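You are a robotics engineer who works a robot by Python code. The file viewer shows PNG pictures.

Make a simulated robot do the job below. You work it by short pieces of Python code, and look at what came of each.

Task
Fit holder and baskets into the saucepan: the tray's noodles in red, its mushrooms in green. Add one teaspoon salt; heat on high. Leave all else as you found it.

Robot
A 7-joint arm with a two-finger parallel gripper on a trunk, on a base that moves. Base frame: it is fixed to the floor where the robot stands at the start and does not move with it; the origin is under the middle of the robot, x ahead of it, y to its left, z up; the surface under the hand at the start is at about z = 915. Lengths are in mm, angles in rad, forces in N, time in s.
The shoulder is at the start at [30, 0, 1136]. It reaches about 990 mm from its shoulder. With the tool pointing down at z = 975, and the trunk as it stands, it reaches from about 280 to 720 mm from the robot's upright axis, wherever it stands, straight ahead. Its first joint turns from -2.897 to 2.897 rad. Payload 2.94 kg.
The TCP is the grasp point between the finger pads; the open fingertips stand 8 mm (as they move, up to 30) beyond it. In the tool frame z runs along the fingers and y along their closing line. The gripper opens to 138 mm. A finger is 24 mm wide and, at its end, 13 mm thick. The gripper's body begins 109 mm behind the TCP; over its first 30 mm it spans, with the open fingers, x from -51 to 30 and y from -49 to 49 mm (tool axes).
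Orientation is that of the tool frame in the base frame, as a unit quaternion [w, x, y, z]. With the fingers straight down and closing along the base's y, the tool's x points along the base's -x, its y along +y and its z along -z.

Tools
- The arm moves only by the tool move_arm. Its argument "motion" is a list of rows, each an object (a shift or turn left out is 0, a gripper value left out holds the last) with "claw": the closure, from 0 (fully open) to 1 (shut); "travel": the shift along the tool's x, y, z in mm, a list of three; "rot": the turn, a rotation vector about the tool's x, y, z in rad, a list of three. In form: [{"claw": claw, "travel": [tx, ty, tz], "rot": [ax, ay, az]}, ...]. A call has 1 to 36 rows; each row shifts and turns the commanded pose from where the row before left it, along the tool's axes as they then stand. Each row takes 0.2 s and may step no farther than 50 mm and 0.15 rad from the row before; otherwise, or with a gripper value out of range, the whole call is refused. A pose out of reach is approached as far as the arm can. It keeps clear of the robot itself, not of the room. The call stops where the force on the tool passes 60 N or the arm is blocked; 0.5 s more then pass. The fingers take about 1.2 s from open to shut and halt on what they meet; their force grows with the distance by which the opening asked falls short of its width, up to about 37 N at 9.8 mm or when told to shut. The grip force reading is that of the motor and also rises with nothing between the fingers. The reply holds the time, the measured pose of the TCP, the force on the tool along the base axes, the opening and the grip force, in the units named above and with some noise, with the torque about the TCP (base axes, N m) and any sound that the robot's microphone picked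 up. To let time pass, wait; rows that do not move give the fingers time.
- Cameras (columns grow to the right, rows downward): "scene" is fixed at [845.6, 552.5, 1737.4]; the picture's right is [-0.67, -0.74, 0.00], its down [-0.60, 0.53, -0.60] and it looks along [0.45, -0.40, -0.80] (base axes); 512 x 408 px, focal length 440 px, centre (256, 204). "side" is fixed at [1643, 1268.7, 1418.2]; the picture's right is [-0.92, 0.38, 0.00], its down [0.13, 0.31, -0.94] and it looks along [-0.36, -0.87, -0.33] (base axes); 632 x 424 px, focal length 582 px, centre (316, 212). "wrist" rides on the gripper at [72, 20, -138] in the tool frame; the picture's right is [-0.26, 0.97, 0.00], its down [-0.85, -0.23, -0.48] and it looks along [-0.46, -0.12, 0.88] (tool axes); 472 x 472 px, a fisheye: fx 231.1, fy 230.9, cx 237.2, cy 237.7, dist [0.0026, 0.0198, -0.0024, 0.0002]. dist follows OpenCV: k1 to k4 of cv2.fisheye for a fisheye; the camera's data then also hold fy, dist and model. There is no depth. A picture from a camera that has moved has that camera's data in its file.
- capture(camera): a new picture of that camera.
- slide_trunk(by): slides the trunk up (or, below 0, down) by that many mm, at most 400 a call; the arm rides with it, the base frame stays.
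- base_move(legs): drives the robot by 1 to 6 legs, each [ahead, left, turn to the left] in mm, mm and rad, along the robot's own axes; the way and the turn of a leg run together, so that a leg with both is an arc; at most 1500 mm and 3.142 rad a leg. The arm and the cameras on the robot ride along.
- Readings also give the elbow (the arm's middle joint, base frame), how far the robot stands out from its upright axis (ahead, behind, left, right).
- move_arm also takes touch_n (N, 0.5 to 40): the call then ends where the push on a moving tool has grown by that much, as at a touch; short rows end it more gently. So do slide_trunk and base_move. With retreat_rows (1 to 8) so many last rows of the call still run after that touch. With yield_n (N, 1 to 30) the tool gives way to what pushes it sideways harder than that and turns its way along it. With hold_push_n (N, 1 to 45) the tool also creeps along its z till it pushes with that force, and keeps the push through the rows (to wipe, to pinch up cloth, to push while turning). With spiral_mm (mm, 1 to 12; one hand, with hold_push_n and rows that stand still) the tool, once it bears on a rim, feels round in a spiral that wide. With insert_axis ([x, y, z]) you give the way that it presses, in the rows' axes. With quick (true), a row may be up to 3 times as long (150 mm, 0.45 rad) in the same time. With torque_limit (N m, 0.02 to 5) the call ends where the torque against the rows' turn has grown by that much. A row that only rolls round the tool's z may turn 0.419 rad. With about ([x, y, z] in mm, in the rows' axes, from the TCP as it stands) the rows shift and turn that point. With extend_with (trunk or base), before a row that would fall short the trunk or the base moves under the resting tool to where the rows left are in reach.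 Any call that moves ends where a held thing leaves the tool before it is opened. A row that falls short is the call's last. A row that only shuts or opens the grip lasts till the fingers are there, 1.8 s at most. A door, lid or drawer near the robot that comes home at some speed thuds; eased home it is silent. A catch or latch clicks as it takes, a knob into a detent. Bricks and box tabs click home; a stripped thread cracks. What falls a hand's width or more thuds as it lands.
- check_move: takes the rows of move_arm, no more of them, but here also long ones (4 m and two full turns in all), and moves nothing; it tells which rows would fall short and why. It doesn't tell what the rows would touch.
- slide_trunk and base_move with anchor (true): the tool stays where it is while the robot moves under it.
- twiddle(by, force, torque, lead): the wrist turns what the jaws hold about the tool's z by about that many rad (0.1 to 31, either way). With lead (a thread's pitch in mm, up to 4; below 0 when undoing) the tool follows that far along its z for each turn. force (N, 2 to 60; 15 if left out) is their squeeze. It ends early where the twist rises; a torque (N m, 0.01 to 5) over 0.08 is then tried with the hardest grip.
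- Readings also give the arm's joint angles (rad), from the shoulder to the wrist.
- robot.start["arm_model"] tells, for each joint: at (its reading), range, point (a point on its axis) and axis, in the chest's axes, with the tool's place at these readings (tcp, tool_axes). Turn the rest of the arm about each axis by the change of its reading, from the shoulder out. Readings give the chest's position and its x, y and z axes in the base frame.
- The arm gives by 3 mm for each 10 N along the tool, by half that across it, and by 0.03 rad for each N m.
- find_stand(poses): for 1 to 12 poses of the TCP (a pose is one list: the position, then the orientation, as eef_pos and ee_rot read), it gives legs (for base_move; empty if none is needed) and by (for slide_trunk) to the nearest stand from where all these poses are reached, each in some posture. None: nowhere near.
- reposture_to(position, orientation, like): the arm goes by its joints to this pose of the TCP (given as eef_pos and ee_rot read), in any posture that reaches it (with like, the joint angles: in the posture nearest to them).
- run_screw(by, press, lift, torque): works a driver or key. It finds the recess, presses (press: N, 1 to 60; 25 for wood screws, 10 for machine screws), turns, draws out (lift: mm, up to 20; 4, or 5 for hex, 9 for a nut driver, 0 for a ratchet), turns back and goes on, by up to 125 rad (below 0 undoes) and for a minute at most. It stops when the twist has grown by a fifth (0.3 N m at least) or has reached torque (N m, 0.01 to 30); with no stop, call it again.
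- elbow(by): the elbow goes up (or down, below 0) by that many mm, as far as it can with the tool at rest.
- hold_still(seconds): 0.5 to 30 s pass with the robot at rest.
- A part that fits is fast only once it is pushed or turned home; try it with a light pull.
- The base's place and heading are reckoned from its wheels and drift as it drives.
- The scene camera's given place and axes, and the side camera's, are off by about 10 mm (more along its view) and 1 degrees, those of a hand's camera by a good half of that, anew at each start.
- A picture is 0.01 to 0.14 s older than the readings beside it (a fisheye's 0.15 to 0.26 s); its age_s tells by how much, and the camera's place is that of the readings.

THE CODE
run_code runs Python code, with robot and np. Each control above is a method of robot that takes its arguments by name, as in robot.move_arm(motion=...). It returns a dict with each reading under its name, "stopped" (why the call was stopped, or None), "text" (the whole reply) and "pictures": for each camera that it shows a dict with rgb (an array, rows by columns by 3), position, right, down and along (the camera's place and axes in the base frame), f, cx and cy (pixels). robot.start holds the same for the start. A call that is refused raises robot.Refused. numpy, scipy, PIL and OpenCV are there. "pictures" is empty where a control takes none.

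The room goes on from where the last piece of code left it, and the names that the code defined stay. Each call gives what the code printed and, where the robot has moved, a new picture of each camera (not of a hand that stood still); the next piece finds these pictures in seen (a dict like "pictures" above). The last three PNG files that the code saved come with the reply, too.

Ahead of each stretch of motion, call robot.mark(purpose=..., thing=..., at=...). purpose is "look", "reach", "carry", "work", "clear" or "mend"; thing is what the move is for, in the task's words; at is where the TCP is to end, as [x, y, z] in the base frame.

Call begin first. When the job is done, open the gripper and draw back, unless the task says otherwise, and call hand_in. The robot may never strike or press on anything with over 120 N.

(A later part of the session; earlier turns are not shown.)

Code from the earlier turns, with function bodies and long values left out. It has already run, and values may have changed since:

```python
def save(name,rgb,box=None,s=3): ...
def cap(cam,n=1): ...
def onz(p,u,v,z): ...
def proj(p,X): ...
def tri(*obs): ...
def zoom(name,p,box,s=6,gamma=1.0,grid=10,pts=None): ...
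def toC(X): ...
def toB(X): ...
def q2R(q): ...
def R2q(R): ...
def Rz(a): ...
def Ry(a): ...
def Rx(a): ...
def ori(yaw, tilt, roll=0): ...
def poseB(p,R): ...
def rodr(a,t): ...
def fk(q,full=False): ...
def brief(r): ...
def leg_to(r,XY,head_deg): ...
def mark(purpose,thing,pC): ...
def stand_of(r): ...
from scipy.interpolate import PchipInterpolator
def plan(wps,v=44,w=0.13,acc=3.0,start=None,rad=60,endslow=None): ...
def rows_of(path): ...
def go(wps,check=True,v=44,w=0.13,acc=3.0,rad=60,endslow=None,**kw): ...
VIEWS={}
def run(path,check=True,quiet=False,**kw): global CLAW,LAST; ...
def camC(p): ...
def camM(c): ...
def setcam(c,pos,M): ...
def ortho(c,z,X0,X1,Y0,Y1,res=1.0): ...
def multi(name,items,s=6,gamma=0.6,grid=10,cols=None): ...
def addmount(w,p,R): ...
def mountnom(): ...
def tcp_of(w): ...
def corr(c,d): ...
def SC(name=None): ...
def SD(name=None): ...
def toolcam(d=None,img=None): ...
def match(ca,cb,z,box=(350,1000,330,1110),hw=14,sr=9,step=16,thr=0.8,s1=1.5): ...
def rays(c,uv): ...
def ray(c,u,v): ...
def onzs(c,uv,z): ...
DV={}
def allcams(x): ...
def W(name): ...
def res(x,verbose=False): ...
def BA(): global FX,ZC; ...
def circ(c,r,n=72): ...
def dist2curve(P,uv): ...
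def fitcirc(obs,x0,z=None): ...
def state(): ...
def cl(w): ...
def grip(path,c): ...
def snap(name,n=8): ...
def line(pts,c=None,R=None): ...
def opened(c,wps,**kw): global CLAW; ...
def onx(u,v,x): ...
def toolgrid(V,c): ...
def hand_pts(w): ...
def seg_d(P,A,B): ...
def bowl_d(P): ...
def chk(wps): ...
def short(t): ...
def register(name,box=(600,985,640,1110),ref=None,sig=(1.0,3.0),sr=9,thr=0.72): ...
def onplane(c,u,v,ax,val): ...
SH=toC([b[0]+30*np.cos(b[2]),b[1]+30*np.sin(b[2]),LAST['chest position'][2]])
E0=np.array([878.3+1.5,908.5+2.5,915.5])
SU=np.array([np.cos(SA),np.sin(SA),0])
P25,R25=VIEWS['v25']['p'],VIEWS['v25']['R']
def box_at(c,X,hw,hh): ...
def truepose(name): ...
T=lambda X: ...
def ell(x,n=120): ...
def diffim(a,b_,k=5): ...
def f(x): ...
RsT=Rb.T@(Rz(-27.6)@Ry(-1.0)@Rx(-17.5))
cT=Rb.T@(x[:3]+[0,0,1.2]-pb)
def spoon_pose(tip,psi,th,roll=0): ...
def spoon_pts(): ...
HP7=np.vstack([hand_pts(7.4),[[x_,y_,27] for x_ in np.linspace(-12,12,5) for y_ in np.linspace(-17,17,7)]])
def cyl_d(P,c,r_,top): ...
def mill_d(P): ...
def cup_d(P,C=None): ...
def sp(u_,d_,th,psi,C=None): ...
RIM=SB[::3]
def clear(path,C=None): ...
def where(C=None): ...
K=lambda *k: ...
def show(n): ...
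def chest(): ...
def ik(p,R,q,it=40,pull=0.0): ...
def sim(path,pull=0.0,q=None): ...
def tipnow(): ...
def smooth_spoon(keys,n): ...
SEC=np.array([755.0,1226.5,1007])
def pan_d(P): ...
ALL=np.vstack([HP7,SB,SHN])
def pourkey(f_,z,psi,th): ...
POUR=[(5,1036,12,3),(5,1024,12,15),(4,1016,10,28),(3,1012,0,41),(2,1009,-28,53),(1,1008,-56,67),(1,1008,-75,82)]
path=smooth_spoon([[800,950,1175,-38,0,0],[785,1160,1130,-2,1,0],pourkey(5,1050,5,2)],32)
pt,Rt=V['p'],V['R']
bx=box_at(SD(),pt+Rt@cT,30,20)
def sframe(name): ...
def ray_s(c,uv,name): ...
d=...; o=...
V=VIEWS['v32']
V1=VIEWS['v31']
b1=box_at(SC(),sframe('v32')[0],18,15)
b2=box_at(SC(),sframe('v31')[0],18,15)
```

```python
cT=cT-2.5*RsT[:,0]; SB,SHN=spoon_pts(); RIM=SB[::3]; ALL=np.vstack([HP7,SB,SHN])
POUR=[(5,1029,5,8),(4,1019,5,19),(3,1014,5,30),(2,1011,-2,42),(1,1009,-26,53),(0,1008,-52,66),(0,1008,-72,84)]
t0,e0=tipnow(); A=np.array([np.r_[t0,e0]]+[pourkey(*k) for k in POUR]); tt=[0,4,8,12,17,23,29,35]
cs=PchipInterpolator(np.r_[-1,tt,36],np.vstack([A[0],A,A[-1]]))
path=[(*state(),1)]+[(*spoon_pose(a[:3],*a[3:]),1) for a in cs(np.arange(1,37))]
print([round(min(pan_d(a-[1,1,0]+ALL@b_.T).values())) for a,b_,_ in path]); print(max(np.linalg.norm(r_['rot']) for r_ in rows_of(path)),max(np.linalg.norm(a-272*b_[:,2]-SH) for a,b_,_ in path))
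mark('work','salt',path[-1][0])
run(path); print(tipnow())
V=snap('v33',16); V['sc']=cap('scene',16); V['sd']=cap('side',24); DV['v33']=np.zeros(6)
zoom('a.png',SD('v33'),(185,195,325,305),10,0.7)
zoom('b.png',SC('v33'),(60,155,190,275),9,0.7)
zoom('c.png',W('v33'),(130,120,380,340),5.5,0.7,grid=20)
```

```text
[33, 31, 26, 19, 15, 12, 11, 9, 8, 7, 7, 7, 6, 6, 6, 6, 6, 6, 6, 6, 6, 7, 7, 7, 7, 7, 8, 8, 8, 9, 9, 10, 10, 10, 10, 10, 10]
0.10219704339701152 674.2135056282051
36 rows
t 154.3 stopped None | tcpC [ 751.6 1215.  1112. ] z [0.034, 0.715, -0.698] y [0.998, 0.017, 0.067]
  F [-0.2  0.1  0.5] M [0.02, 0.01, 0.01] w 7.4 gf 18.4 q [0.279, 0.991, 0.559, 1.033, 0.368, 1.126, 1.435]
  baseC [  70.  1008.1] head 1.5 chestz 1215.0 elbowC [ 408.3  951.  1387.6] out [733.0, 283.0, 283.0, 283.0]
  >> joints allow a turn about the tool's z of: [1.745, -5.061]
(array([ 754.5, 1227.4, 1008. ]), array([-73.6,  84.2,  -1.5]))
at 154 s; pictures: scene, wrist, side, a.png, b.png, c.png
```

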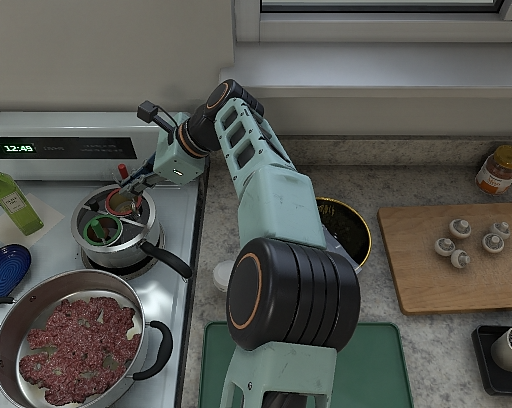

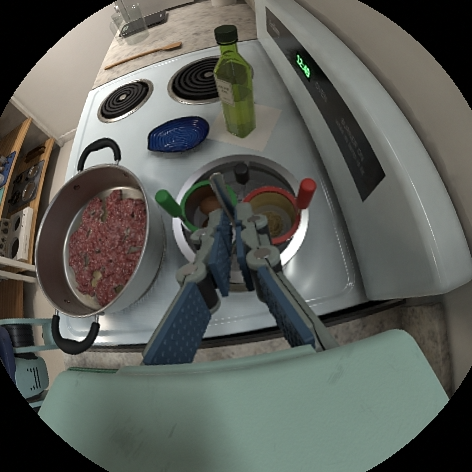

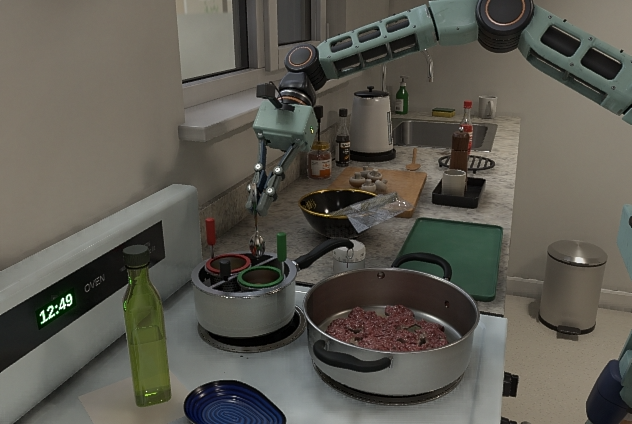

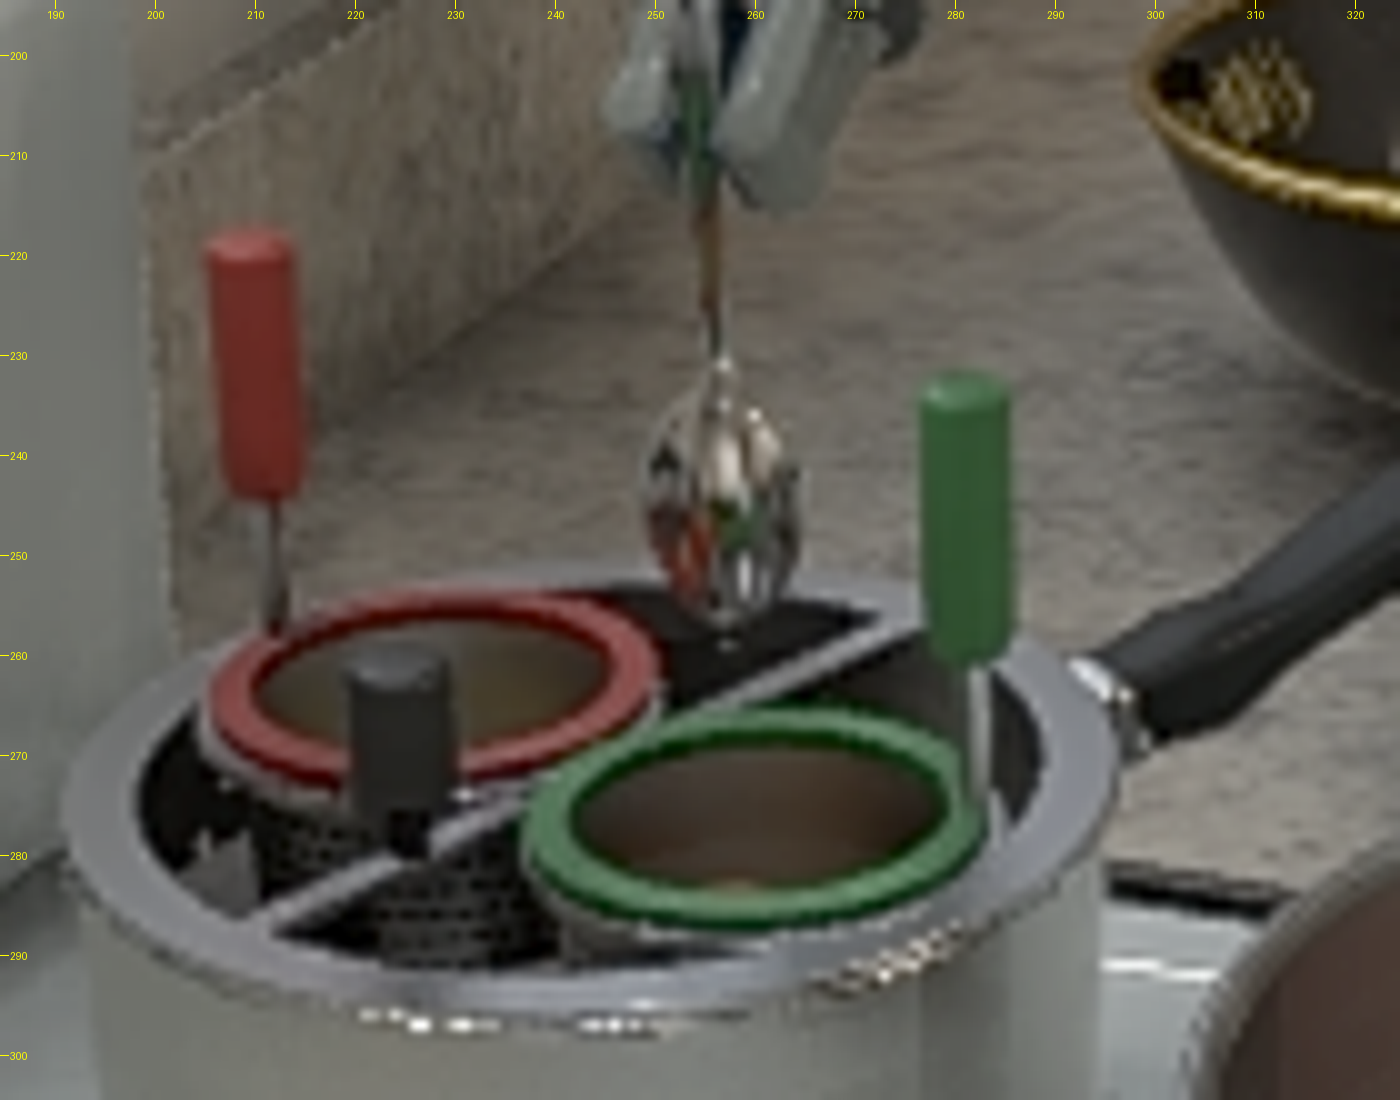

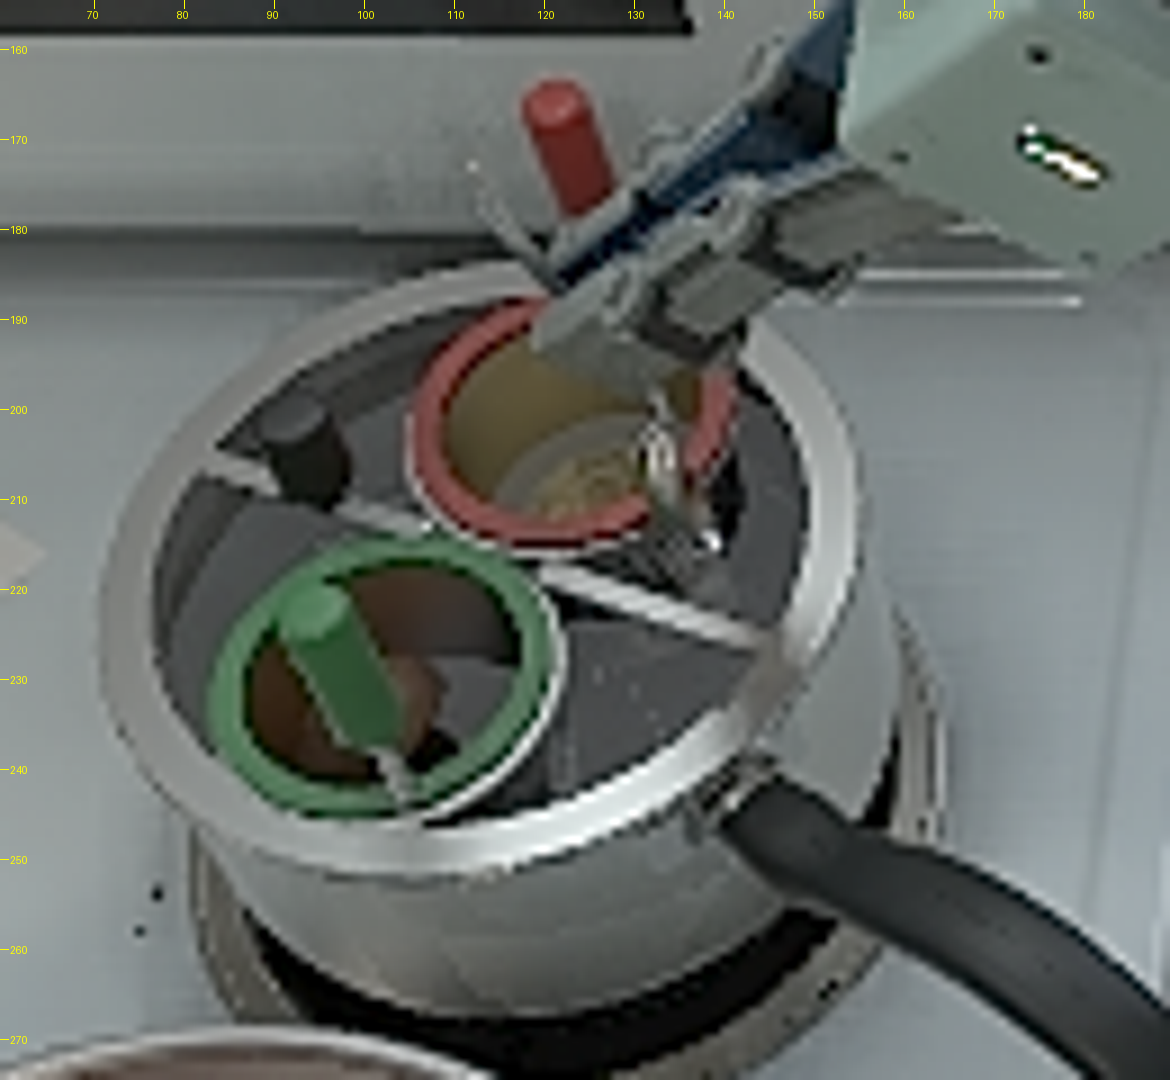

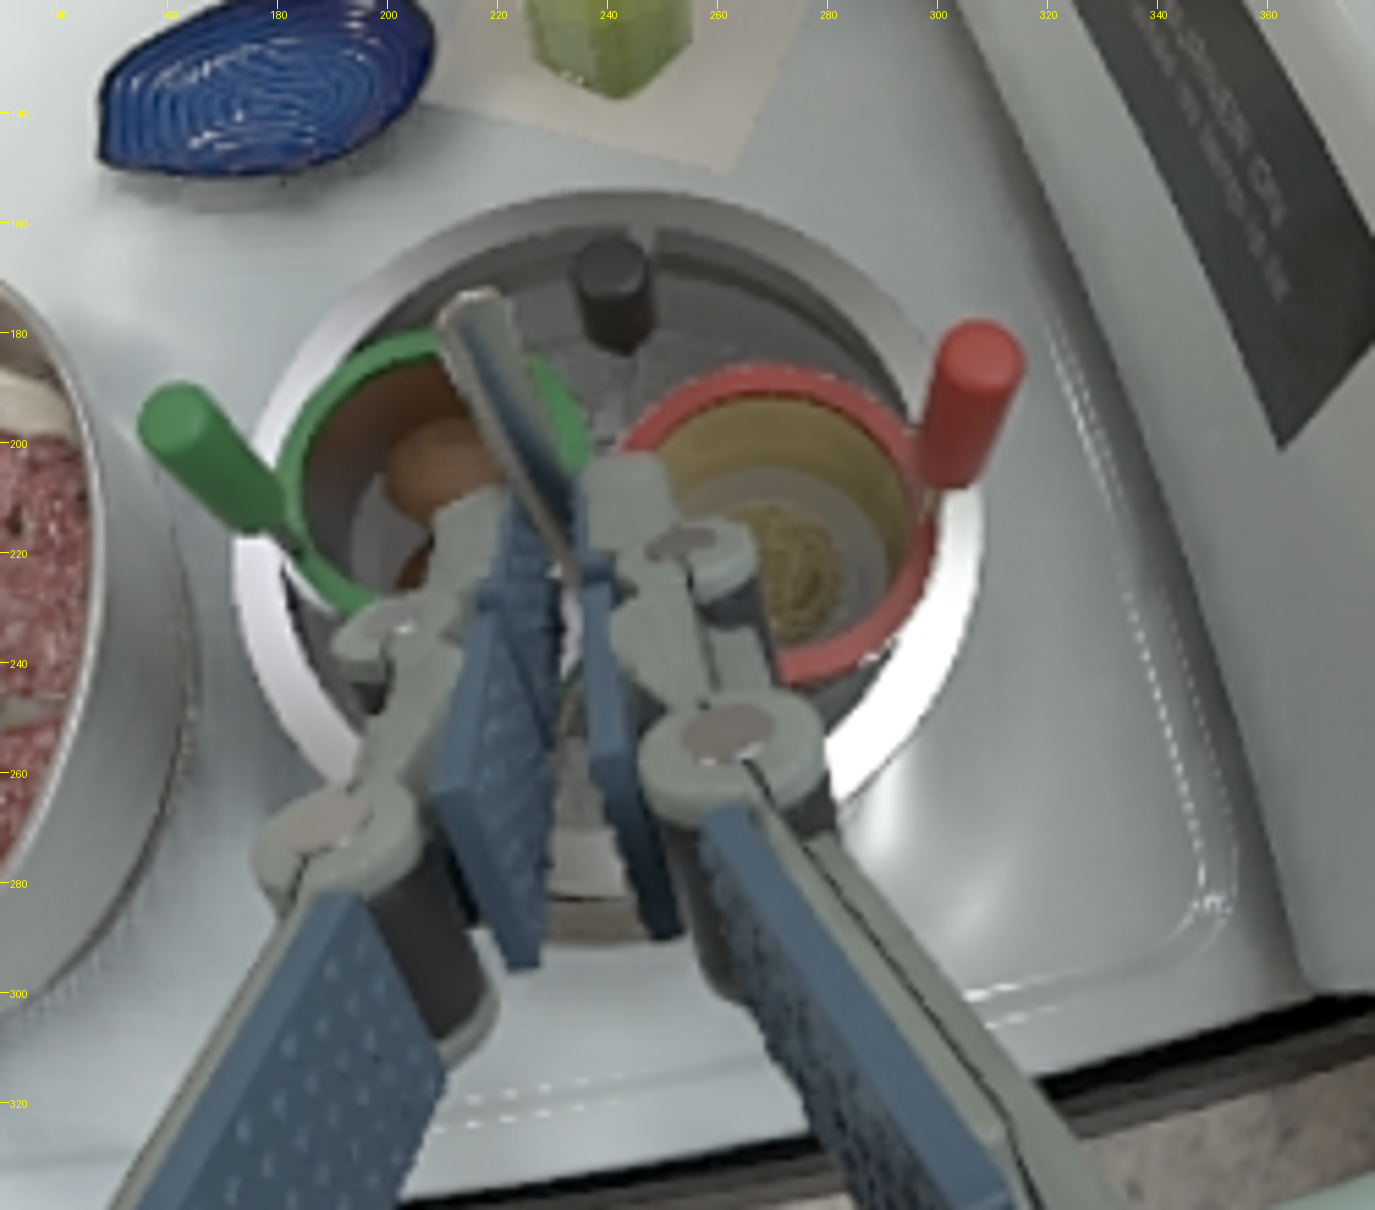

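```python
pa_,Ra_=spoon_pose([757,1222,1040],-72,82); pb_,Rb_=spoon_pose([762,1165,1040],-70,58)
cc=setcam(toolcam(),pb_+Rb_@toolcam()['position'],Rb_@camM(toolcam())); print(cc['position'],proj(cc,np.array([[755,1226,1007],[755,1226,930],[716,1240,1007]])))
path=plan([(pa_,Ra_,1),(pb_,Rb_,1)],v=25,w=0.11,acc=3,rad=20)
print([round(min(pan_d(a-[1,1,0]+ALL@b_.T).values())) for a,b_,_ in path])
mark('carry','teaspoon',P25)
run(path)
V=snap('v34',24); V['sc']=cap('scene',16); V['sd']=cap('side',16); DV['v34']=np.zeros(6)
zoom('a.png',W('v34'),box_at(W('v34'),np.array([750,1250,1000]),70,55),10,0.6)
zoom('b.png',SC('v34'),(60,155,210,275),9,0.7)
zoom('c.png',diffim(V['sc'],VIEWS['v28']['sc'],2),(60,155,210,300),7,1)
```

```text
[ 732.7 1213.  1295.9] [[230.3 201.2]
 [226.9 203.8]
 [197.8 194.7]]
[9, 13, 23, 30, 29, 29, 29, 30, 31]
8 rows
t 156.4 stopped None | tcpC [ 745.2 1196.1 1138.3] z [0.134, 0.363, -0.922] y [0.977, 0.109, 0.184]
  F [-0.1  0.3 -0.2] M [0.01, 0.01, -0.02] w 7.4 gf 18.8 q [0.101, 0.784, 0.4, 1.105, 0.066, 1.08, 1.592]
  baseC [  69.9 1008.1] head 1.5 chestz 1215.8 elbowC [ 373.3 1005.3 1448.3] out [717.0, 283.0, 283.0, 283.0]
  >> joints allow a turn about the tool's z of: [1.571, -5.061]
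at 156 s; pictures: scene, wrist, side, a.png, b.png, c.png
```

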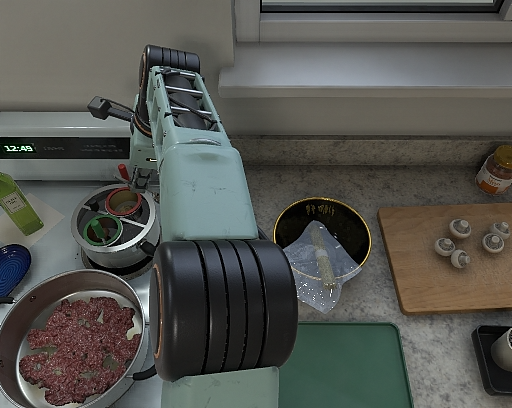

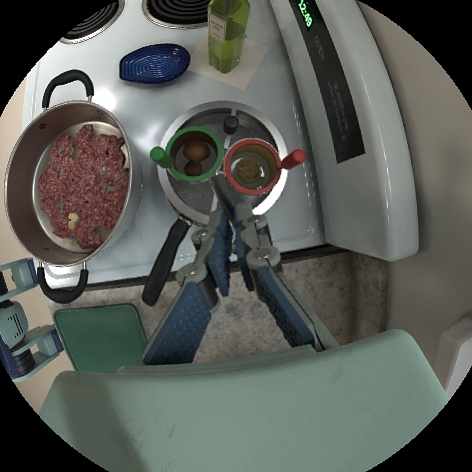

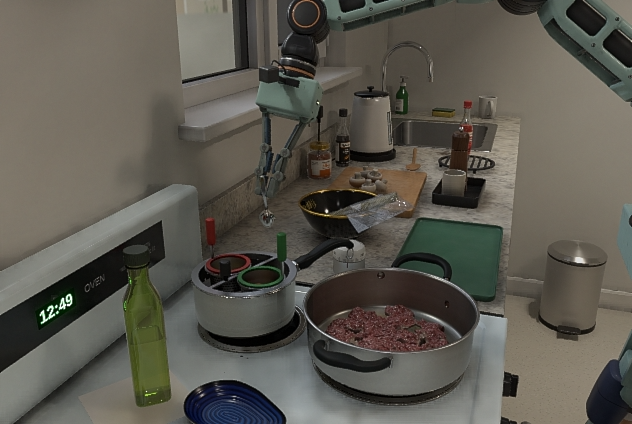

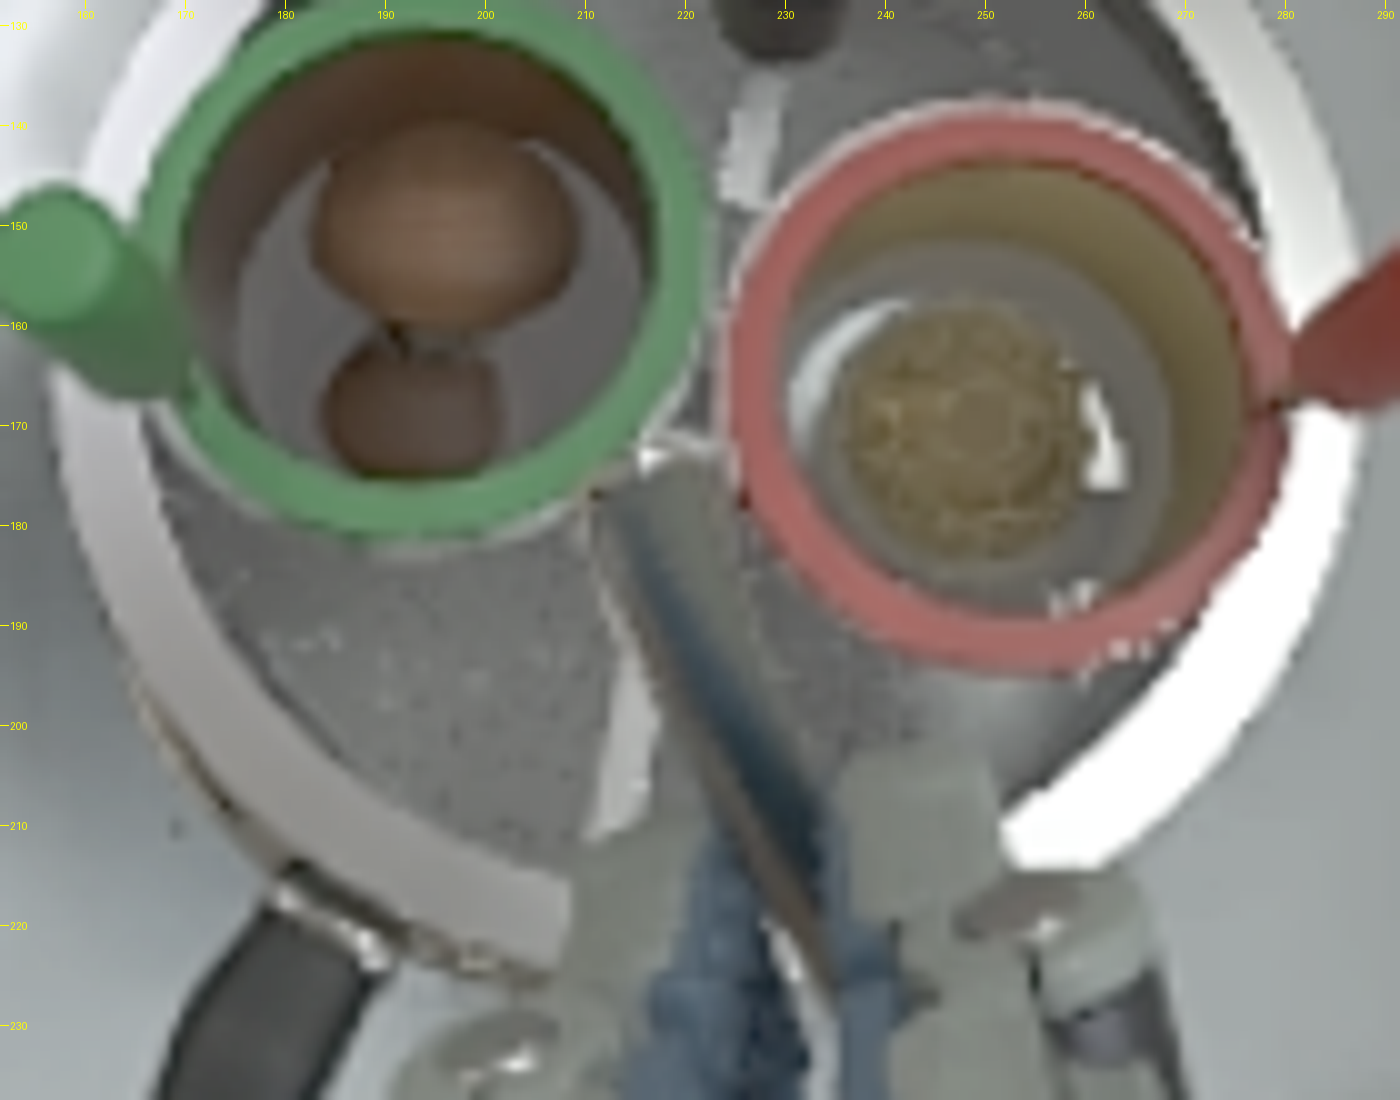

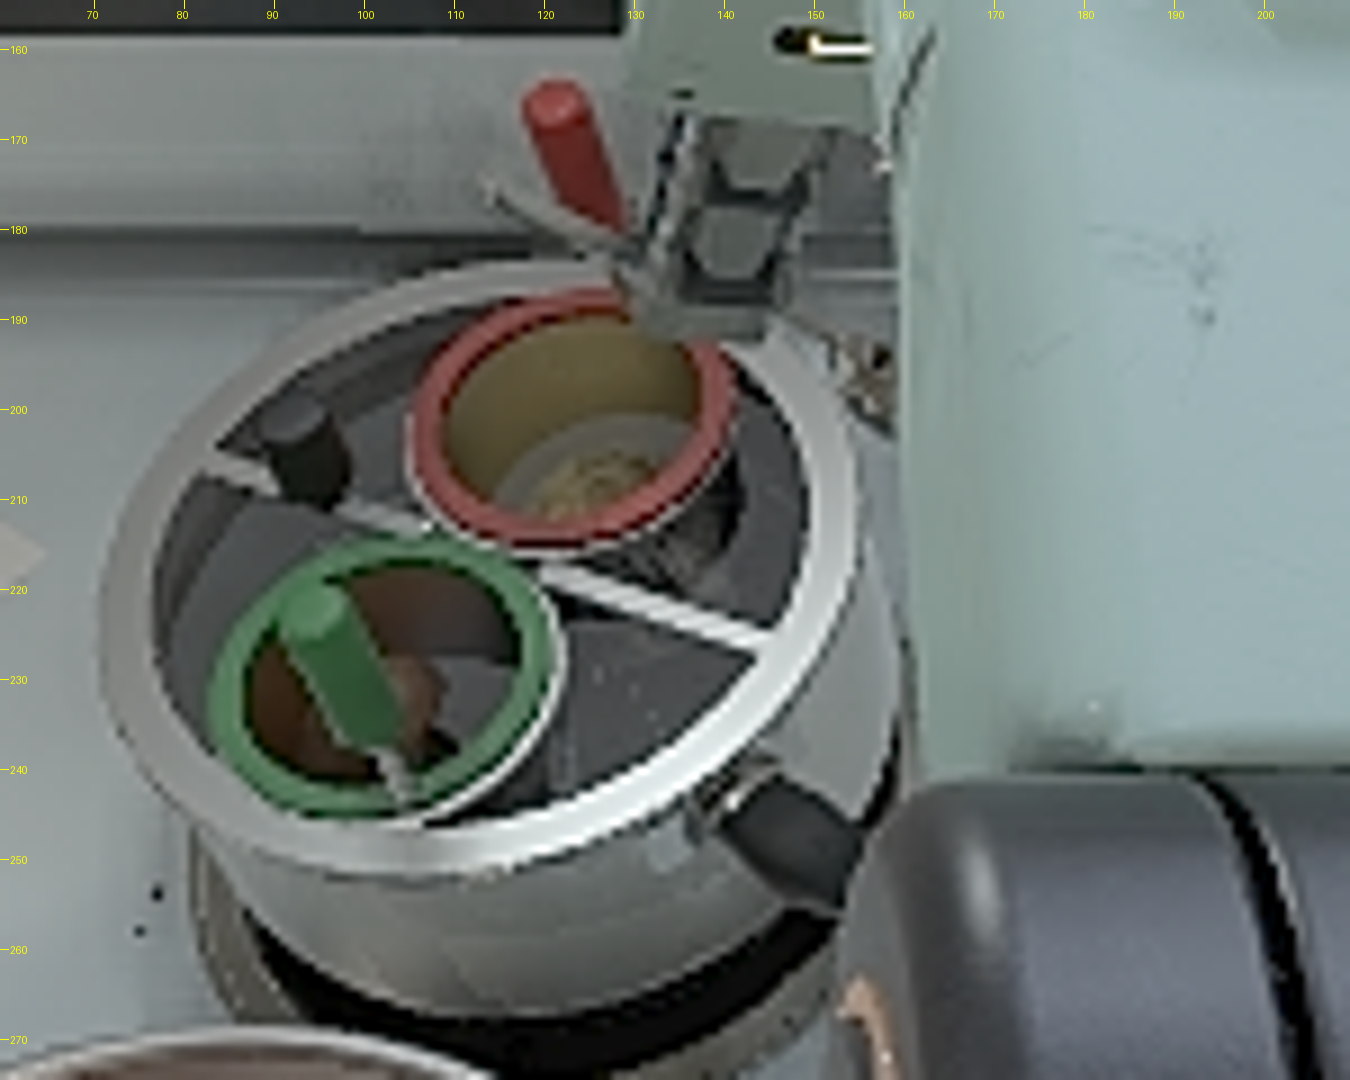

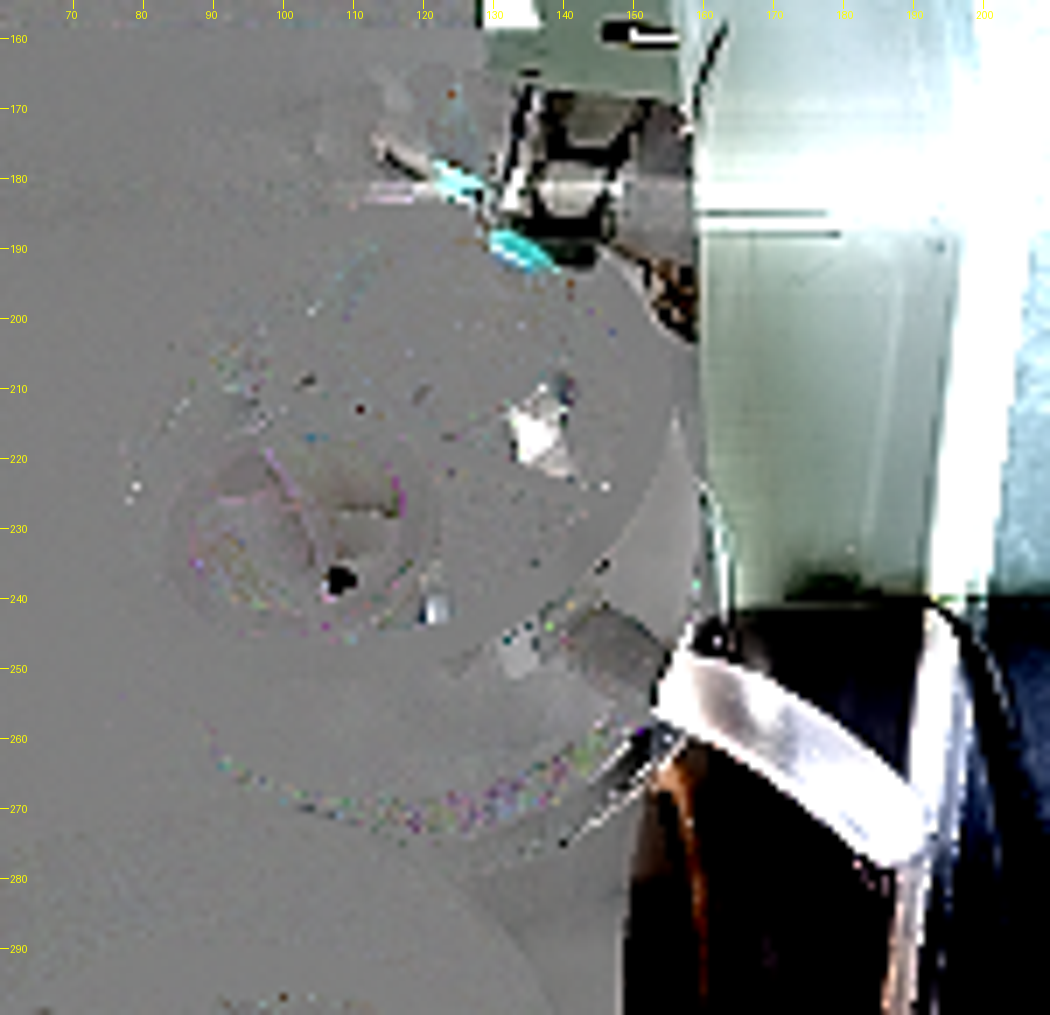

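```python
def stretch(p,lo,hi): return np.clip((p['fl']-lo)/(hi-lo)*255,0,255).astype(np.uint8)
w=VIEWS['v34']['w']; print(w['fl'][195,195])
zoom('a.png',stretch(w,40,110),(160,165,290,230),11,1.0)
multi('b.png',[(VIEWS['v34']['w'],(240,170,285,205)),(VIEWS['v33']['w'],(262,220,307,255))],16,0.7,grid=5)
zoom('c.png',diffim(VIEWS['v34']['sc'],VIEWS['v25']['sc'],2.5),(372,190,512,408),6,1)
print(onz(W('v34'),263,192.5,1011),onz(W('v33'),287.5,239,1011),onz(W('v34'),259,187,970))
```

```text
[70.  71.2 68.9]
[ 798.3 1231.1 1011. ] [ 803.3 1232.  1011. ] [ 802.7 1242.4  970. ]
at 156 s; pictures: a.png, b.png, c.png
```

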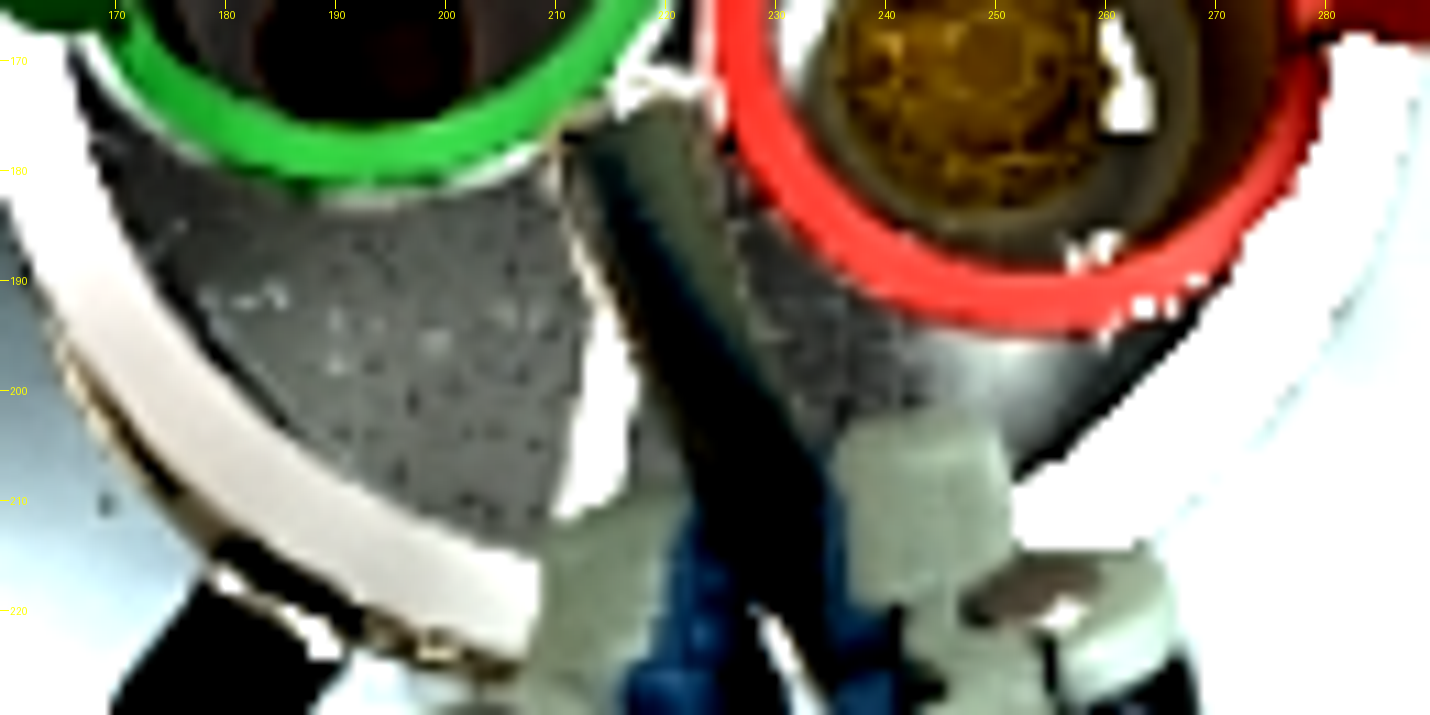

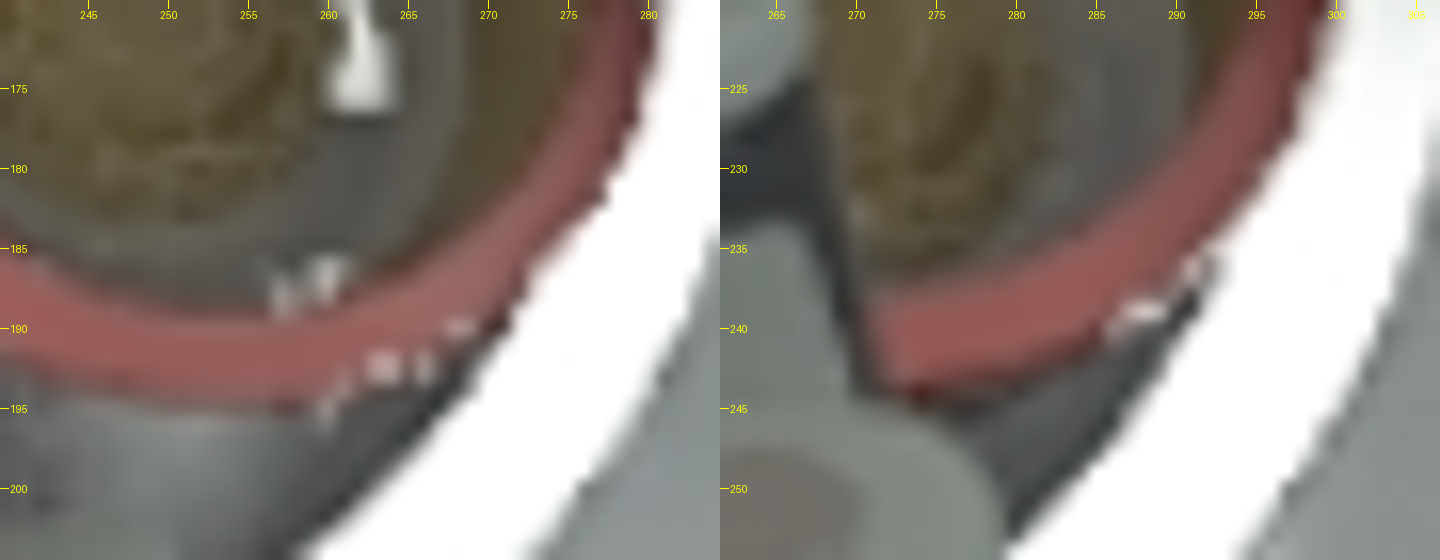

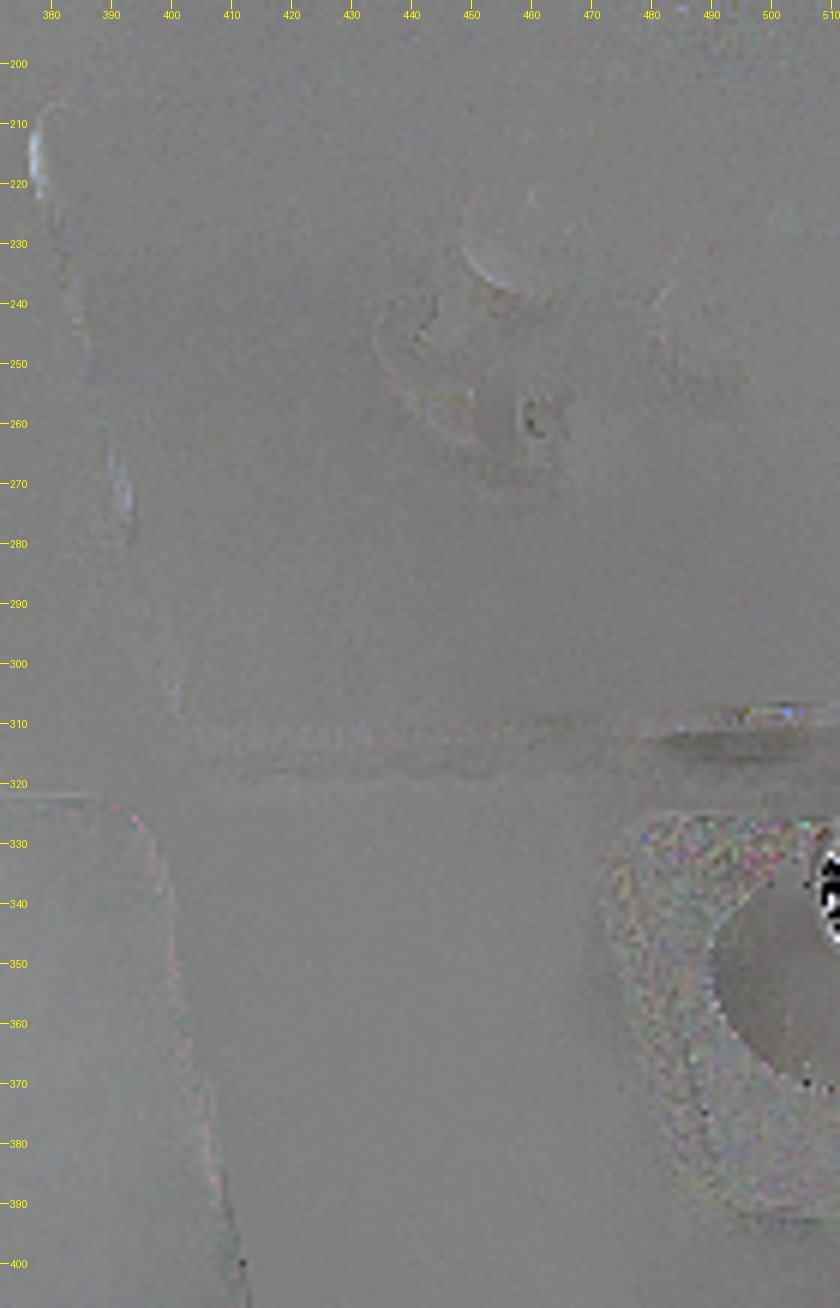

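```python
p,R=state(); c25=P25+R25@[12,0,26.9]
opts={}
for dph,dx in ((0,0),(-2,-4),(-3,-7),(-4,-9),(-5,-12)):
    R_=Rz(dph)@R25; p_=c25+[dx,0,0]-R_@[12,0,26.9]; opts[dph]=(p_,R_)
    mid=p_+R_@((cT+[0,0,28])/2)
    print(dph,dx,'cl',bowl_d(p_+HP7@R_.T).min().round(),bowl_d(p_+hand_pts(20)@R_.T).min().round(),'d',np.linalg.norm(p_-272*R_[:,2]-SH).round(),'mid',mid,'orig',E0+88*SU,'low',(p_+SB@R_.T)[:,2].min().round(1))
p_,R_=opts[-3]
path=plan([((805,1060,1125),ori(-62,18),1),(p_+[-14,30,125],R_,1),(p_+[0,6,45],R_,1),(p_+[0,0,8],R_,1)],v=34,w=0.12,acc=3,rad=35,endslow=5)
print([round(bowl_d(a+ALL@b_.T).min()) for a,b_,_ in path]); print([round(min(v for k,v in pan_d(a+ALL@b_.T).items() if k!='top')) for a,b_,_ in path]); print([round((a+ALL@b_.T)[:,0].max()) for a,b_,_ in path]); print([round(np.linalg.norm(a-272*b_[:,2]-SH)) for a,b_,_ in path])
run(path,check='only');
```

```text
0 0 cl 12.0 12.0 d 701.0 mid [903.3 827.8 923. ] orig [890.5 823.7 915.5] low 914.2
-2 -4 cl 13.0 13.0 d 703.0 mid [898.1 827.2 923. ] orig [890.5 823.7 915.5] low 914.2
-3 -7 cl 12.0 12.0 d 703.0 mid [894.4 826.9 923. ] orig [890.5 823.7 915.5] low 914.2
-4 -9 cl 13.0 12.0 d 704.0 mid [891.7 826.7 923. ] orig [890.5 823.7 915.5] low 914.2
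-5 -12 cl 13.0 11.0 d 704.0 mid [888.1 826.4 923. ] orig [890.5 823.7 915.5] low 914.2
[214, 205, 187, 163, 142, 124, 111, 103, 95, 85, 77, 73, 65, 53, 40, 30, 24, 22, 20, 18]
[69, 75, 81, 92, 108, 121, 130, 143, 150, 144, 145, 152, 162, 169, 177, 172, 172, 171, 171, 171]
[783, 787, 794, 805, 815, 824, 833, 841, 851, 862, 873, 884, 894, 904, 911, 916, 920, 920, 920, 920]
[639, 643, 652, 665, 675, 684, 690, 695, 696, 693, 691, 690, 689, 689, 692, 696, 699, 701, 702, 702]
19 every row is in reach
at 156 s; pictures: scene, wrist, side
```

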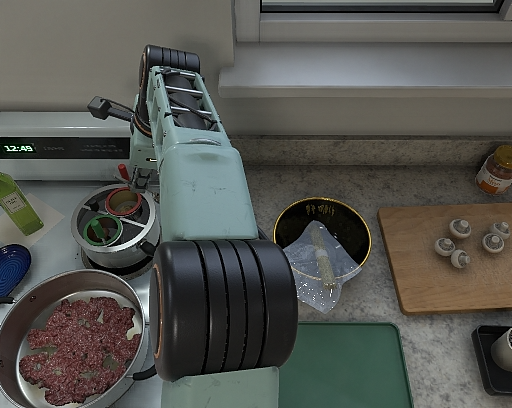

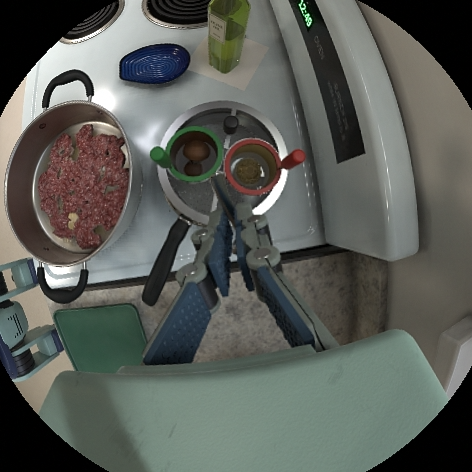

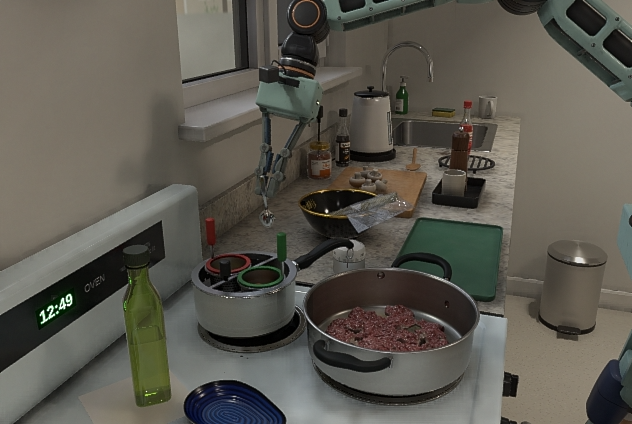

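```python
p_,R_=opts[-5]
mark('carry','teaspoon',p_)
path=plan([((805,1060,1125),ori(-63,18),1),(p_+[-10,30,125],R_,1),(p_+[0,6,45],R_,1),(p_+[0,0,8],R_,1)],v=34,w=0.12,acc=3,rad=35,endslow=5)
print(min(round(bowl_d(a+ALL@b_.T).min()) for a,b_,_ in path))
run(path)
r=run(line([(0,0,-z) for z in (3,5,6.5,8,9.3,10.6,12)]),touch_n=2.5)
V=snap('v35',6); DV['v35']=np.zeros(6); print('corner',V['p']+V['R']@[12,0,26.9])
zoom('a.png',W('v35'),(165,130,305,270),5,0.6)
zoom('b.png',SC('v35'),(280,160,370,220),12,0.7)
```

```text
16
18 rows
t 160.4 stopped None | tcpC [870.9 873.6 952.7] z [0.257, -0.594, -0.762] y [0.92, 0.391, 0.006]
  F [-0.9 -0.2 -0.6] M [-0.01, 0.01, 0.0] w 7.4 gf 17.5 q [-0.037, 1.414, -0.145, 0.487, -0.597, 1.056, 1.484]
  baseC [  70.  1008.1] head 1.5 chestz 1215.8 elbowC [ 454.9 1033.1 1238.8] out [824.0, 283.0, 283.0, 283.0]
  >> joints allow a turn about the tool's z of: [1.571, -4.538]
7 rows
t 162.1 stopped stopped in row 6: the force on the tool changed by as much as was asked; the commanded pose now lies on the row's line, as far along as the tool got | tcpC [870.7 872.6 945.4] z [0.257, -0.594, -0.762] y [0.92, 0.391, 0.006]
  F [0.4 0.1 0.6] M [0.01, -0.03, 0.01] w 7.4 gf 18.8 q [-0.035, 1.431, -0.147, 0.473, -0.595, 1.054, 1.487]
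  baseC [  70.  1008.1] head 1.5 chestz 1215.8 elbowC [ 455.9 1030.8 1233.2] out [824.0, 283.0, 283.0, 283.0]
  >> joints allow a turn about the tool's z of: [1.571, -4.538]
  >> stopped in row 6: the force on the tool changed by as much as was asked; the commanded pose now lies on the row's line, as far along as the tool got
corner [873.4 865.7 916.6]
at 162 s; pictures: scene, wrist, side, a.png, b.png
```

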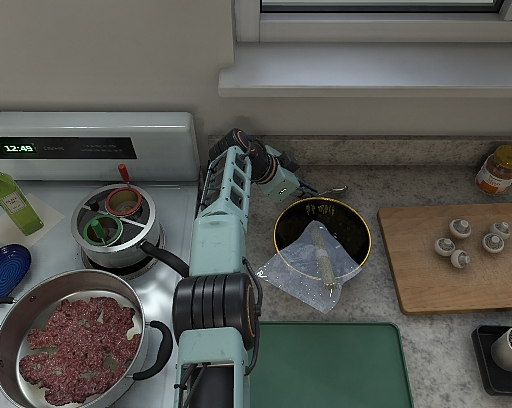

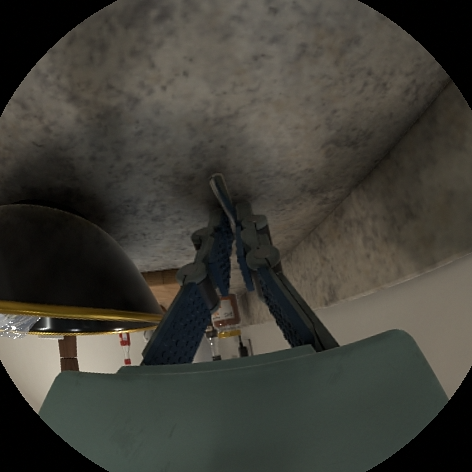

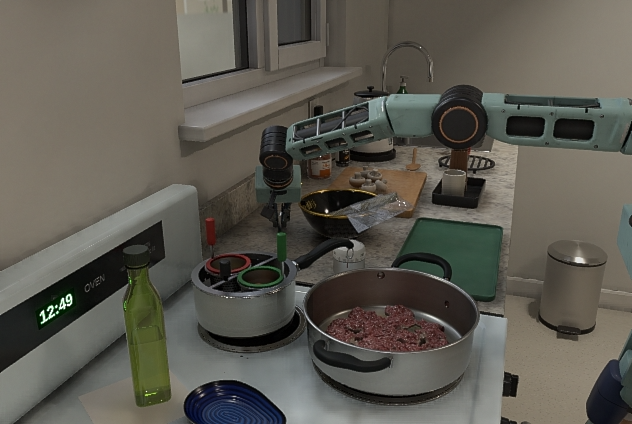

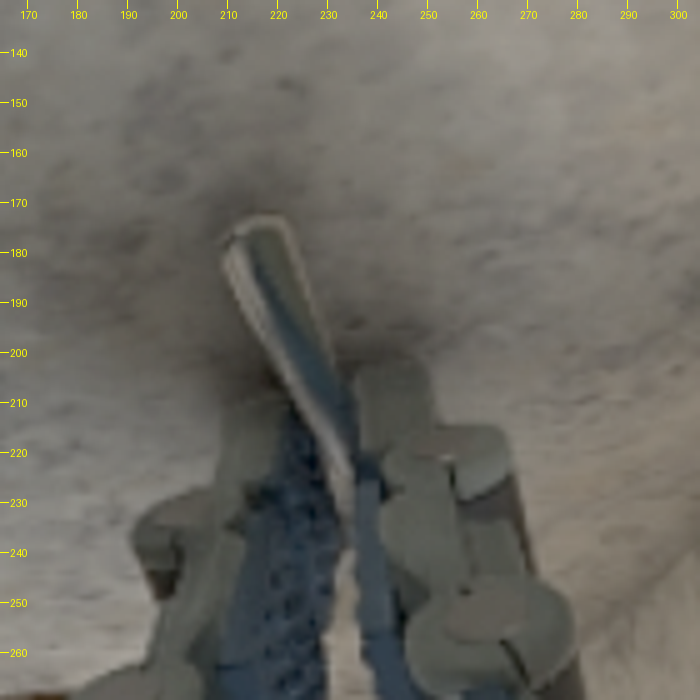

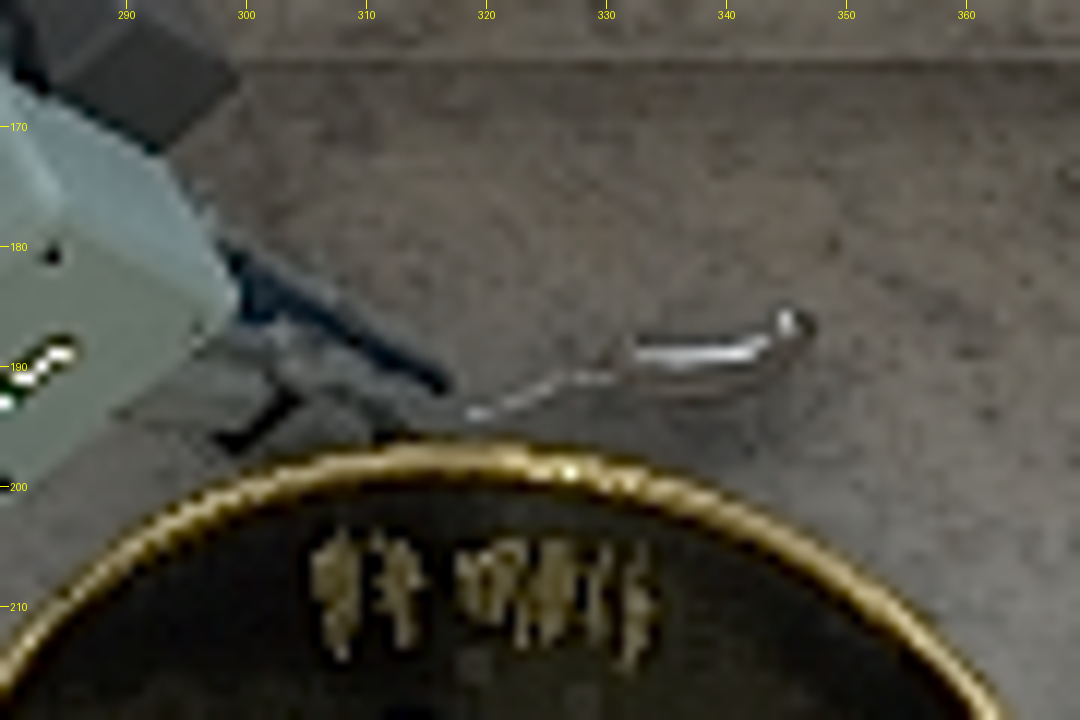

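```python
K1,e=tri((W('v12'),423,102),(W('v3'),401,102.5),(W('v2'),446,103),(W('v4'),375,107.5),(SD(),516,385)); print('k1',K1,e)
K2,e=tri((W('v12'),460,110),(W('v3'),432,116.5),(W('v4'),401,138.5)); print('k2',K2,e)
print('k3',onplane(W('v4'),425,173,0,322),onplane(W('v4'),425,173,2,K1[2]),onplane(W('v4'),440,197,2,K1[2]),onplane(W('v4'),446,207,2,K1[2]))
foot=circ([-250,1050,0],300,36)
multi('a.png',[(W(n),(0,0,472,472),proj(W(n),foot)) for n in ('v33','v28')],1.6,0.7,grid=0)
for roll in (0,90,180):
    r=robot.find_stand(poses=[poseB([K1[0]-15,K1[1],K1[2]],ori(0,90,roll)),poseB([K2[0]-15,K2[1],K2[2]],ori(0,90,roll)),poseB([K1[0]-90,K1[1],K1[2]],ori(0,90,roll))]); print(roll,r['text'])
```

```text
k1 [ 320.6 1203.8  842.3] [2.3, 2.8, 0.9, 2.1, 2.9]
k2 [ 318.6 1314.1  845. ] [0.2, 1.2, 1.0]
k3 [ 322.  1391.5  896.6] [ 316.  1495.5  842.3] [ 312.7 1691.4  842.3] [ 309.9 1806.4  842.3]
0 legs: [[-75.0, -75.0, 0.0]]
by: 0.0
90 legs: [[-75.0, -75.0, 0.0]]
by: 0.0
180 legs: [[-75.0, -75.0, 0.0]]
by: 0.0
at 162 s; pictures: scene, wrist, side, a.png
```

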